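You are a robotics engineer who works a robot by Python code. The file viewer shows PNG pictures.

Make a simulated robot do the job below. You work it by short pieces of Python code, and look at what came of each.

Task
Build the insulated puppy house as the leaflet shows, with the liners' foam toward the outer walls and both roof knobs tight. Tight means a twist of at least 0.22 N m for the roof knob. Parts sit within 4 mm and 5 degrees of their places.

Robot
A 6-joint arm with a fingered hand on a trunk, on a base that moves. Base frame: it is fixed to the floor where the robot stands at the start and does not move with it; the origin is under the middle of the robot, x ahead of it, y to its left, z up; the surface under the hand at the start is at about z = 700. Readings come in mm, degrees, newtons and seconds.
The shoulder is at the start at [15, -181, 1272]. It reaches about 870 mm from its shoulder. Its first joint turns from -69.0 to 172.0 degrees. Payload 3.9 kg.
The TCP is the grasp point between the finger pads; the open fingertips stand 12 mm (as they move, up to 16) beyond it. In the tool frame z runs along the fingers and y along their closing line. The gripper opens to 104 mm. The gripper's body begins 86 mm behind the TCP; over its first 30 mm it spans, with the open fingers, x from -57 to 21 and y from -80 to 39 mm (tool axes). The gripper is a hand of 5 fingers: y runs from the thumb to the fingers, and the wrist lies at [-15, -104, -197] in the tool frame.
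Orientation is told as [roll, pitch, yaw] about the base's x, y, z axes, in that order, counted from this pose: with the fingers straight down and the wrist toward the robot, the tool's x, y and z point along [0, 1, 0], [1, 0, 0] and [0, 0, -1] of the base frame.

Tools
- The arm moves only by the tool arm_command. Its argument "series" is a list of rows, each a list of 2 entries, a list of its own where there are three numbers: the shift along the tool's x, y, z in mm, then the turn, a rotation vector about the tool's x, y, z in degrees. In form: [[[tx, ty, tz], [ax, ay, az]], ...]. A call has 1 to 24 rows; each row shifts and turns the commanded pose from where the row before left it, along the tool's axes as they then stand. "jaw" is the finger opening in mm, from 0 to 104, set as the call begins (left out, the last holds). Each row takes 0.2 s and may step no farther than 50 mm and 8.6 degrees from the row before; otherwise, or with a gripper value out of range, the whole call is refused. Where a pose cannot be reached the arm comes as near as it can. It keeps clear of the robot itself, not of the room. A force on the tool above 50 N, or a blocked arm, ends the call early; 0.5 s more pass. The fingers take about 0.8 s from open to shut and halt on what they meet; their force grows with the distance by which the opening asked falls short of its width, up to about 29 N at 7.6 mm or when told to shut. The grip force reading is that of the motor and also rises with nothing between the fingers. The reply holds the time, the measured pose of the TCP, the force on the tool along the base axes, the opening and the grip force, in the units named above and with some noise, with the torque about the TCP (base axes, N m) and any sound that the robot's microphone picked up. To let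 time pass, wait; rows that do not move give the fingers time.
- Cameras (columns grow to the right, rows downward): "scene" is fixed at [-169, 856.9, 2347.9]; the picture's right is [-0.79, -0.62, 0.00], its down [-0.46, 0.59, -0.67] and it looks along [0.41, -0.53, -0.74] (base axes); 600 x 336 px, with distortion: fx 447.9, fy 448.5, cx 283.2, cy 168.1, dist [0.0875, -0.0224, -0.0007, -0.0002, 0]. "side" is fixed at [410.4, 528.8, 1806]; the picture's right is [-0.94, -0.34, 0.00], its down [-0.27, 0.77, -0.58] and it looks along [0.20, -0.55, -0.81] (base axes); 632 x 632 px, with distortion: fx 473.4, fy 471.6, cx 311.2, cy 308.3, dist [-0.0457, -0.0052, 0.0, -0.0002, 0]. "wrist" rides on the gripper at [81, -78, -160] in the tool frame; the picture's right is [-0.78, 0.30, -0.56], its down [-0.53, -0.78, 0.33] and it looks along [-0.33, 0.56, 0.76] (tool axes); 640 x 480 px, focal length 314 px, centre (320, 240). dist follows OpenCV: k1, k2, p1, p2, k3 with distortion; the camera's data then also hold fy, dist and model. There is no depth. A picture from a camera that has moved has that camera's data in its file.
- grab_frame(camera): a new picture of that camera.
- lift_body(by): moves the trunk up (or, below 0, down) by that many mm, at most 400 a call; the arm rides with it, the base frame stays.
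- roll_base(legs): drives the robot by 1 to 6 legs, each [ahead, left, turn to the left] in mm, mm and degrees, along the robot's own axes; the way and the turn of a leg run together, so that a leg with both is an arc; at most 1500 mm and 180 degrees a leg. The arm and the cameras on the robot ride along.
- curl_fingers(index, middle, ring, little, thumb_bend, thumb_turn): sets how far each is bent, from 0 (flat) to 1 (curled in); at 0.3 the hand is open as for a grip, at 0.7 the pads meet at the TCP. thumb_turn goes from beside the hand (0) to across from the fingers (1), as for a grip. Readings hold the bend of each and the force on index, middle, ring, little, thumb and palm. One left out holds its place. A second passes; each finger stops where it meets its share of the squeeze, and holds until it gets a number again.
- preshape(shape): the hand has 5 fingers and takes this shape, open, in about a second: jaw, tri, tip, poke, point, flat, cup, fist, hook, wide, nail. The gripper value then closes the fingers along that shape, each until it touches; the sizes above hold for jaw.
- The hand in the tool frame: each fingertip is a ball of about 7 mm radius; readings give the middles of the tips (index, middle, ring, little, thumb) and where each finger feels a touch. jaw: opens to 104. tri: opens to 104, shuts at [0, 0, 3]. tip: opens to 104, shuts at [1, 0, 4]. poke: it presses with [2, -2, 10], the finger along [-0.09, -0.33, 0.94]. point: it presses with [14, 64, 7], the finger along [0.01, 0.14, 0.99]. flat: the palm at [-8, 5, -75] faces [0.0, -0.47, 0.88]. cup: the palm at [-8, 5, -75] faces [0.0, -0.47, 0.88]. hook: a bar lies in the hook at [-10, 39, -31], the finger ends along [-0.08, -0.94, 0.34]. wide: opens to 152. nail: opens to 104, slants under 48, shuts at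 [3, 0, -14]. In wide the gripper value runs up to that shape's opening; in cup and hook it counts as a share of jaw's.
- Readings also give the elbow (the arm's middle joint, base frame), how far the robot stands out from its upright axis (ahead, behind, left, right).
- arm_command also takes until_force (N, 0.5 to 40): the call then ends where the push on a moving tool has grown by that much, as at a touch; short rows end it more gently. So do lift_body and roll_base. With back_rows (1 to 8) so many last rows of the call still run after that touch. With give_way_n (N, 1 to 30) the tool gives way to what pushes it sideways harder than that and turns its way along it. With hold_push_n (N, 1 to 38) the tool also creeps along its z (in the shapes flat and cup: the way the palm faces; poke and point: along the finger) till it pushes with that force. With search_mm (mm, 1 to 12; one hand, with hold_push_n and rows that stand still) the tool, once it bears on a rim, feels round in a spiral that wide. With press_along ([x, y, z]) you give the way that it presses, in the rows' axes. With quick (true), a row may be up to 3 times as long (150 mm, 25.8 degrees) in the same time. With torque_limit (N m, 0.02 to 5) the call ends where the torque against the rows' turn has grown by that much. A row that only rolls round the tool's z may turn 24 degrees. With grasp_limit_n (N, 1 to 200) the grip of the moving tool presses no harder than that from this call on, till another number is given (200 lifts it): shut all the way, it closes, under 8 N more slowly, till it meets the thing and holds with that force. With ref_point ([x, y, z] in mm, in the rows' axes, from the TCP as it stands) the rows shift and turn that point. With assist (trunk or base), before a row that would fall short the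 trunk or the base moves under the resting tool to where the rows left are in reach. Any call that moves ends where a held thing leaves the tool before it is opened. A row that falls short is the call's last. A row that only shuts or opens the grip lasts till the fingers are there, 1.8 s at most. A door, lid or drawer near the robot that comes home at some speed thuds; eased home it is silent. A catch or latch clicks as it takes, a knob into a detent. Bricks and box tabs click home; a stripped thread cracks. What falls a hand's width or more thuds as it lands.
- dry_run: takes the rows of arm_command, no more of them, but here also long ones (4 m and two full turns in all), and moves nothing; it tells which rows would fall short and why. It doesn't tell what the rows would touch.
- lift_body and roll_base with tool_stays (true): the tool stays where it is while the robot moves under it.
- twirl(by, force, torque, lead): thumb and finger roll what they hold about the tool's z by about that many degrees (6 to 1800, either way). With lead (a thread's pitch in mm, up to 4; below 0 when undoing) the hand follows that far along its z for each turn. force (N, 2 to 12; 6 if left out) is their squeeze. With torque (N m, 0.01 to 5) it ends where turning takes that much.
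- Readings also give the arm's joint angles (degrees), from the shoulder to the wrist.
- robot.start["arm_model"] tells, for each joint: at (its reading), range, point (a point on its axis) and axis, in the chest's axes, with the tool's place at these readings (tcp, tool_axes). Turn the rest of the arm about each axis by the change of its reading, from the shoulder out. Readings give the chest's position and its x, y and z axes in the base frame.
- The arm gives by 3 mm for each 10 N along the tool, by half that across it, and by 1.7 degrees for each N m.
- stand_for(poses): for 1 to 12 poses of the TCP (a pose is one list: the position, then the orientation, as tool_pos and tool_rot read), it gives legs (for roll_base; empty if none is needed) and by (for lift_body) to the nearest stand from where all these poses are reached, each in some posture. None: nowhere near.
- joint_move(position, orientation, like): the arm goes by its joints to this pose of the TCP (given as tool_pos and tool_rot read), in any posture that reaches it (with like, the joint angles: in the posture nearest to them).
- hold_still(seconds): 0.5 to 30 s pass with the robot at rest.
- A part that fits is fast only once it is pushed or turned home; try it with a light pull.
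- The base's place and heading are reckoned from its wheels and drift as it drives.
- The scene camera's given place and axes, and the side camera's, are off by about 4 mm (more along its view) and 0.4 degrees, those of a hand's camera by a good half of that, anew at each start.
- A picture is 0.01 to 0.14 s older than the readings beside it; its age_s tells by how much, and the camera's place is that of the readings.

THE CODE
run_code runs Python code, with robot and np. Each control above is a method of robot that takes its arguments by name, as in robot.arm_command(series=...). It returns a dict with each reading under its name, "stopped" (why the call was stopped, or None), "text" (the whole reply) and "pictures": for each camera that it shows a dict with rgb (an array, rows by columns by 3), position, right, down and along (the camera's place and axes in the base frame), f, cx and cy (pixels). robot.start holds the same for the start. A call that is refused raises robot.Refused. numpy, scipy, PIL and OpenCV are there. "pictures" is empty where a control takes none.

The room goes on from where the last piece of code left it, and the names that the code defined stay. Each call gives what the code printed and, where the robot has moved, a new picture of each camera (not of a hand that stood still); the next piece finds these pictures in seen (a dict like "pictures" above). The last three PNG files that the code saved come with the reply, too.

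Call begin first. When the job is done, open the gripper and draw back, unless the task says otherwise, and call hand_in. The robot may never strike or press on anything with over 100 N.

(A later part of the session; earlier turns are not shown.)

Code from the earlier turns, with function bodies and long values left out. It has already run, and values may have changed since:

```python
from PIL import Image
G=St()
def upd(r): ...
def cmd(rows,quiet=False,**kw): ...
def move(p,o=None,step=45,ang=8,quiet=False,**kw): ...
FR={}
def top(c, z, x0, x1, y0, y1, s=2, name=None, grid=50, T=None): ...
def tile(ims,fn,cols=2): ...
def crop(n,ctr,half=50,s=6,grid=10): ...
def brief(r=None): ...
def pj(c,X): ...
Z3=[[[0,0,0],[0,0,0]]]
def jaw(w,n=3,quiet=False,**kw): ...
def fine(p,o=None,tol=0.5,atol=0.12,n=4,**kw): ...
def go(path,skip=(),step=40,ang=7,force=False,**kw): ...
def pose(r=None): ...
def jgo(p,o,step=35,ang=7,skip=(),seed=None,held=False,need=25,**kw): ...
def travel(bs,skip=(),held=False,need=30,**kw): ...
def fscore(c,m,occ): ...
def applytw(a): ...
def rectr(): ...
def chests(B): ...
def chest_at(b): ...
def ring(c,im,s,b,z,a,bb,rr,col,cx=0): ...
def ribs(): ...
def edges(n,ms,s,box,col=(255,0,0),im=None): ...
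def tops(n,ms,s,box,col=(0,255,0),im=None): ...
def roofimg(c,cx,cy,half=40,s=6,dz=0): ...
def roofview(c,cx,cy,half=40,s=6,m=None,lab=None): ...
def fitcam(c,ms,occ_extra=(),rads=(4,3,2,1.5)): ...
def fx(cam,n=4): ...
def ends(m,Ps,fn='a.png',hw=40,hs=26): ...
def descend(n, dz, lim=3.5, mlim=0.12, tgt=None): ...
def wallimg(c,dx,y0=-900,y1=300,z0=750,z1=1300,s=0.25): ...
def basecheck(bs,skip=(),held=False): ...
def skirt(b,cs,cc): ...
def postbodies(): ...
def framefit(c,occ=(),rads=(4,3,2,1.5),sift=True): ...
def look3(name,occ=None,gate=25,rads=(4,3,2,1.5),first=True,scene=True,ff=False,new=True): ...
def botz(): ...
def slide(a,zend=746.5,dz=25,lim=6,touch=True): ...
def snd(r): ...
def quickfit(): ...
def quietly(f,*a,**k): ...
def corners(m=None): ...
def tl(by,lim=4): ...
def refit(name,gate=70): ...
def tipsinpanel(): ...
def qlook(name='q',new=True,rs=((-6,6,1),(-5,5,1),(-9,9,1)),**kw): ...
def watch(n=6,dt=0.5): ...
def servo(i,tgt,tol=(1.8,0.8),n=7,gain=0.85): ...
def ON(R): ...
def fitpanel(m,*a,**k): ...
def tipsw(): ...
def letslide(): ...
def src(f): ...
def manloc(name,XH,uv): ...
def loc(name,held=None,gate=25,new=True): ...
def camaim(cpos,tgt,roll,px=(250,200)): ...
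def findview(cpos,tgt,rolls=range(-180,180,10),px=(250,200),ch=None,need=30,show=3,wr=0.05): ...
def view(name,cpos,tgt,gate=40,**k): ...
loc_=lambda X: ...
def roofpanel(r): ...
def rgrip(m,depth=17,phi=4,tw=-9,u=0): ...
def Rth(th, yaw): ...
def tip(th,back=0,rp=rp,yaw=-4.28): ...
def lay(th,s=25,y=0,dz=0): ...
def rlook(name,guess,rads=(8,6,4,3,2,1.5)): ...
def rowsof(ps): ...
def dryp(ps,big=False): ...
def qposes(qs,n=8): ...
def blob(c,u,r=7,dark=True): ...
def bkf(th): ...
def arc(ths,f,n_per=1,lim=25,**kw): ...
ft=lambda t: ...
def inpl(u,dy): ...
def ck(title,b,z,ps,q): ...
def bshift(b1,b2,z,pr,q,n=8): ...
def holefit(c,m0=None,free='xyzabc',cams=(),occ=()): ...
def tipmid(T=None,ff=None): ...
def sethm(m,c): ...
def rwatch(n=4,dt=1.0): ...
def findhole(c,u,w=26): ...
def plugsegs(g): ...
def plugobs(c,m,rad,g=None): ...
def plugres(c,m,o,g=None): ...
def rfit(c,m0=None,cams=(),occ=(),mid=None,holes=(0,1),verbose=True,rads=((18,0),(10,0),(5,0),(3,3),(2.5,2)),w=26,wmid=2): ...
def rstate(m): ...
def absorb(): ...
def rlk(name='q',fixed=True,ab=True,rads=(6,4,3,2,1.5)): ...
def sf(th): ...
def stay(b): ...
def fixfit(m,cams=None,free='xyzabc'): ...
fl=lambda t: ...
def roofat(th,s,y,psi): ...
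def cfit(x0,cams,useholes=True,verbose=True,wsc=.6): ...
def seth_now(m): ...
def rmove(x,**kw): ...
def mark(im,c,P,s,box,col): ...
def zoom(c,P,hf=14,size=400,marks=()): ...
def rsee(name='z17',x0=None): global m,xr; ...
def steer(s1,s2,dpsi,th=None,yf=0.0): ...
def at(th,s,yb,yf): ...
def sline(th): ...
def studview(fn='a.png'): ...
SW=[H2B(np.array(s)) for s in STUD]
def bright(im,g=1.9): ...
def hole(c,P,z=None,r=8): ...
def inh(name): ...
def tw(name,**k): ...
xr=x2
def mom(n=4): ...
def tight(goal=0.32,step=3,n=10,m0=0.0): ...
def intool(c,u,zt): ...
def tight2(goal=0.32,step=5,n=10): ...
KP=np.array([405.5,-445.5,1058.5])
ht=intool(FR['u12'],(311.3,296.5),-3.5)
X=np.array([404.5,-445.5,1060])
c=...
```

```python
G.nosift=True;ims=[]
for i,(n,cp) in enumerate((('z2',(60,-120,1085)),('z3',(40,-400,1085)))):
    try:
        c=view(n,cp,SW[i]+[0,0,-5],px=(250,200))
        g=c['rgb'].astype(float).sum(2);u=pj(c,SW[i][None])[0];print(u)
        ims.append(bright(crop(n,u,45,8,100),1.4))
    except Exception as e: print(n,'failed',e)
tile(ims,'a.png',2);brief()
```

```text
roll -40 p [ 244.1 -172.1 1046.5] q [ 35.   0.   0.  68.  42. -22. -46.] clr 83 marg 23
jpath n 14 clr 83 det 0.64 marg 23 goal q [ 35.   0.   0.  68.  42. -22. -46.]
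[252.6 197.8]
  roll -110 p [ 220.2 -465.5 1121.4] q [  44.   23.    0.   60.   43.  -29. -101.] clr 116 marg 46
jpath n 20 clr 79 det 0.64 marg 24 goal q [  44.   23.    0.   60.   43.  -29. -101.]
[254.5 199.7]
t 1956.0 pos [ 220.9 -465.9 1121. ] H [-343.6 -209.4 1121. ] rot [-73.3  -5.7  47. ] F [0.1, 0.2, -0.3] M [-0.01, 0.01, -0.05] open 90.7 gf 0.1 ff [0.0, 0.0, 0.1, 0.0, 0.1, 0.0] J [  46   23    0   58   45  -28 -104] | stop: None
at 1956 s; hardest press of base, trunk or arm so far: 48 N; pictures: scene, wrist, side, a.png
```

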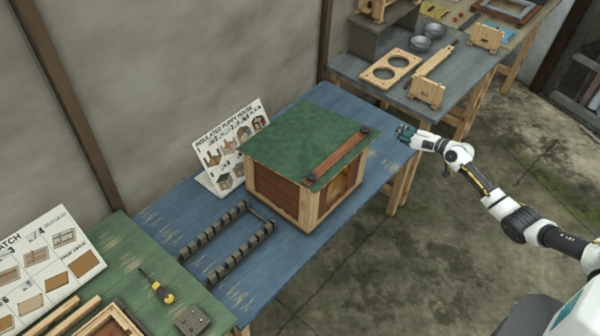

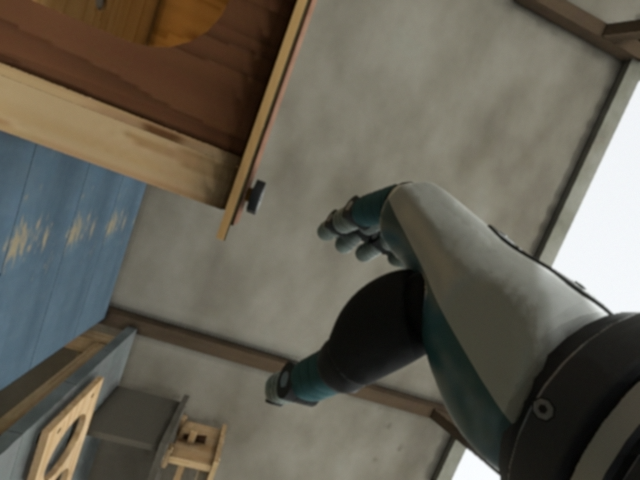

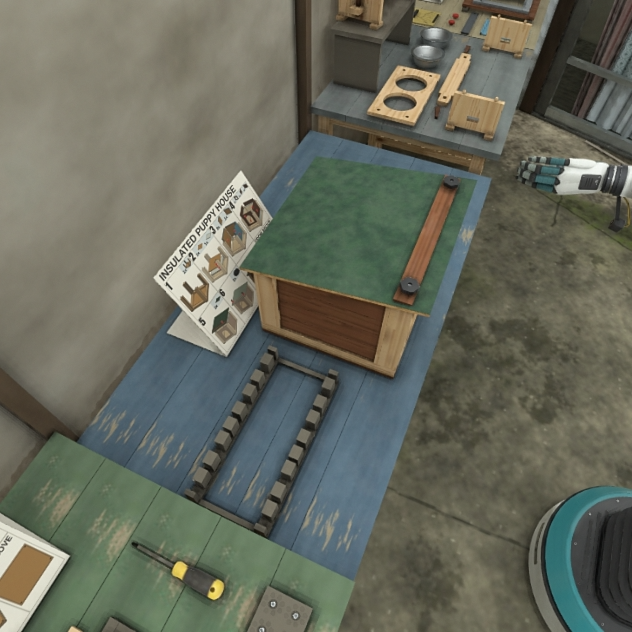

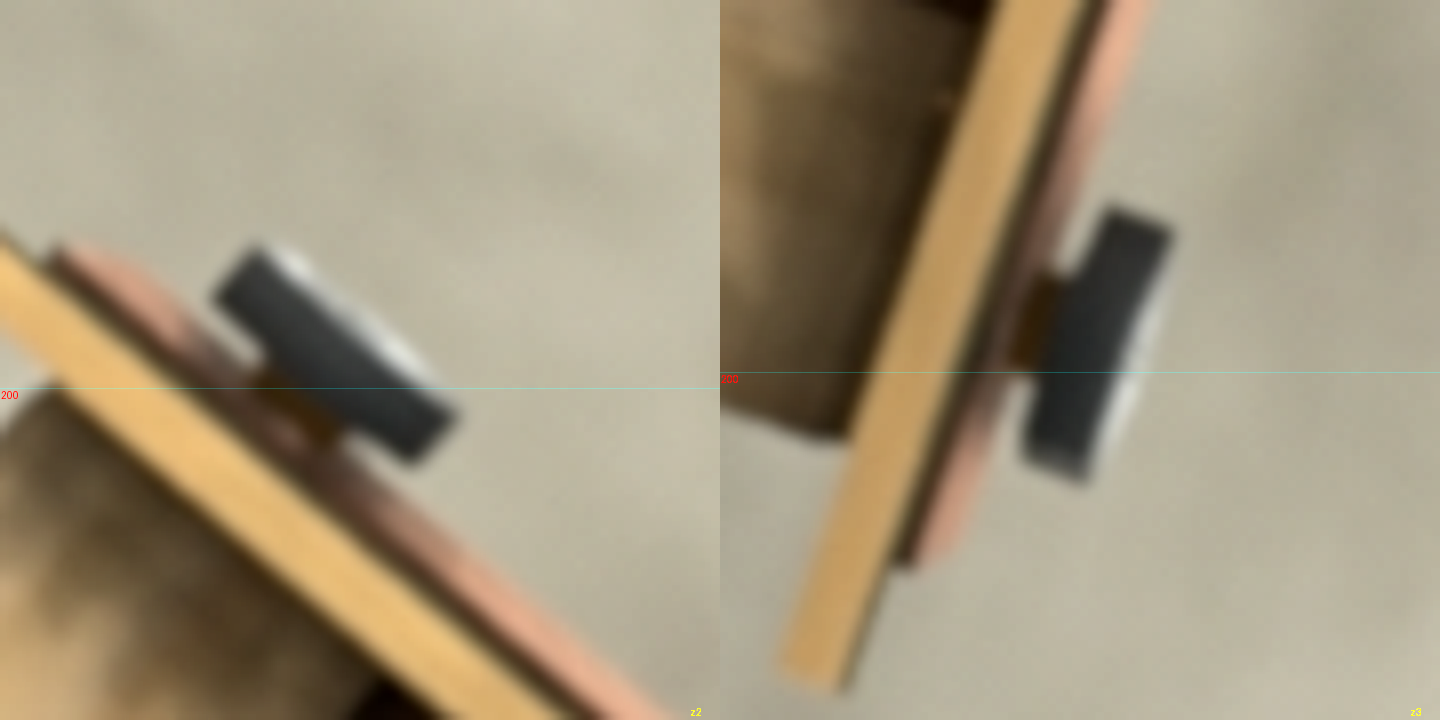

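```python
jgo((60,-330,1100),(0,0,-5))
upd(robot.hold_still(seconds=2));brief();print(G.r['text'].split('hardest')[1])
cams=[fx('side',6),fx('scene',6)];x2,m2=cfit(xr,cams,useholes=0)
Image.fromarray(cams[1]['rgb']).crop((130,40,470,300)).resize((1190,910),Image.BICUBIC).save('a.png')
```

```text
jpath n 36 clr 110 det 0.61 marg 21 goal q [ 37.  19.   0.  95.  19. -94.   1.]
t 1960.8 pos [  60.2 -329.2 1102.8] H [-513.6  -84.4 1102.8] rot [ 0.1 -0.1 -4.9] F [0.0, 0.2, 0.5] M [0.0, 0.01, 0.01] open 90.7 gf 0.0 ff [0.0, 0.0, 0.0, 0.0, 0.1, 0.0] J [ 38  19   0  93  19 -94   1] | stop: None
t 1962.8 pos [  59.9 -329.3 1102.8] H [-513.9  -84.6 1102.8] rot [ 0.1 -0.2 -4.9] F [0.5, 0.8, 0.0] M [0.02, 0.02, 0.03] open 90.7 gf 0.1 ff [0.0, 0.0, 0.1, 0.1, 0.1, 0.0] J [ 38  19   0  94  19 -94   1] | stop: None
 press of base, trunk or arm so far: 48 N
stops so far: 1
cfit th 7.96 s 23.2 y -2.3 psi -0.04 holes [-163.7  174.  1027.1] [-163.9 -178.2 1027.1] hres []
at 1963 s; hardest press of base, trunk or arm so far: 48 N; pictures: scene, wrist, side, a.png
```

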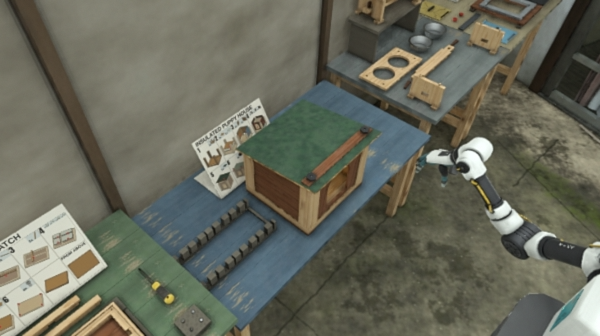

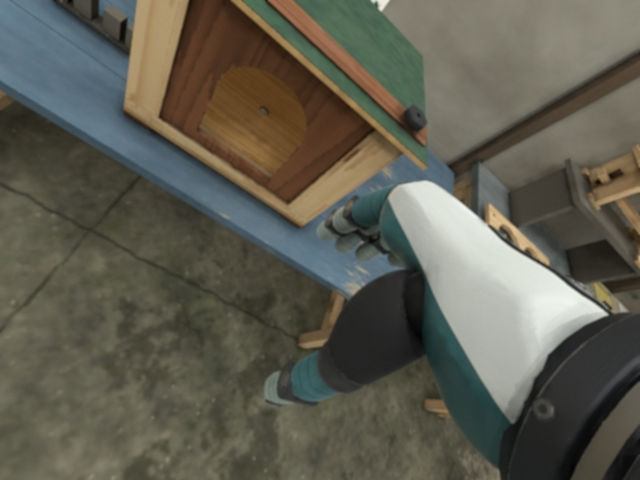

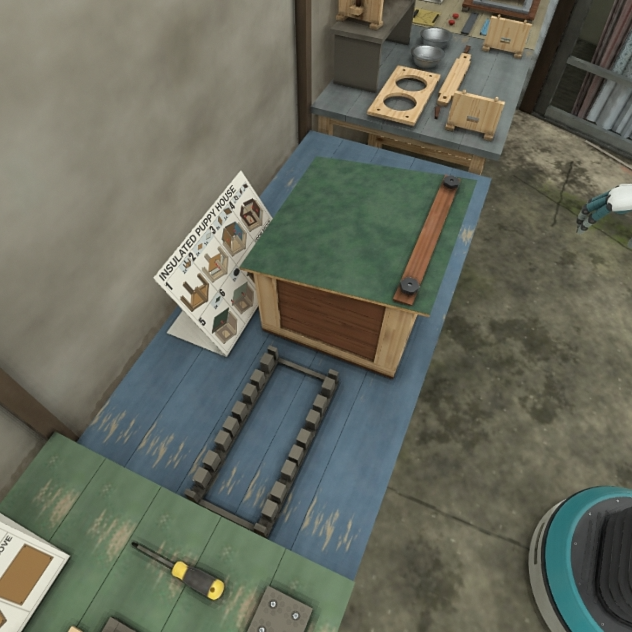

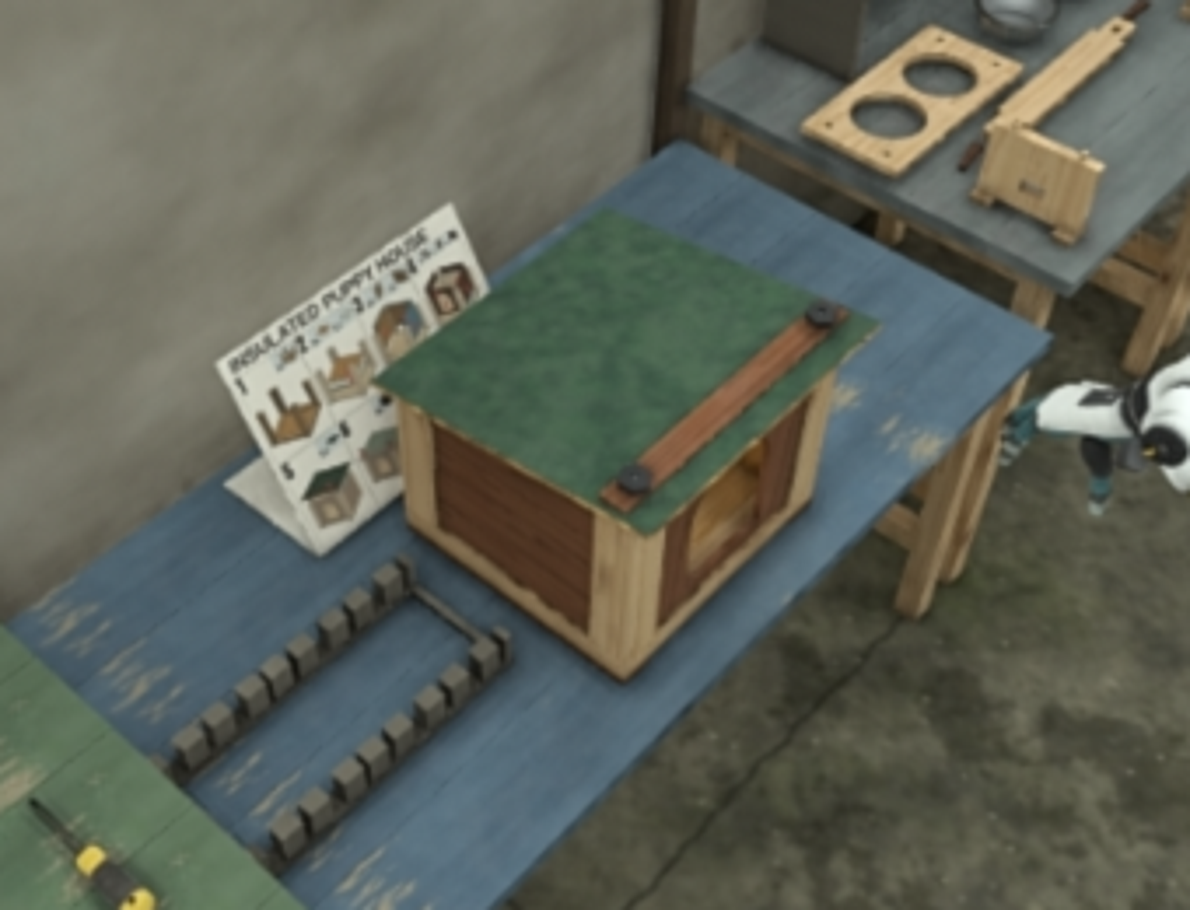

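Request:
hand_in()

```text
Handed in.
```

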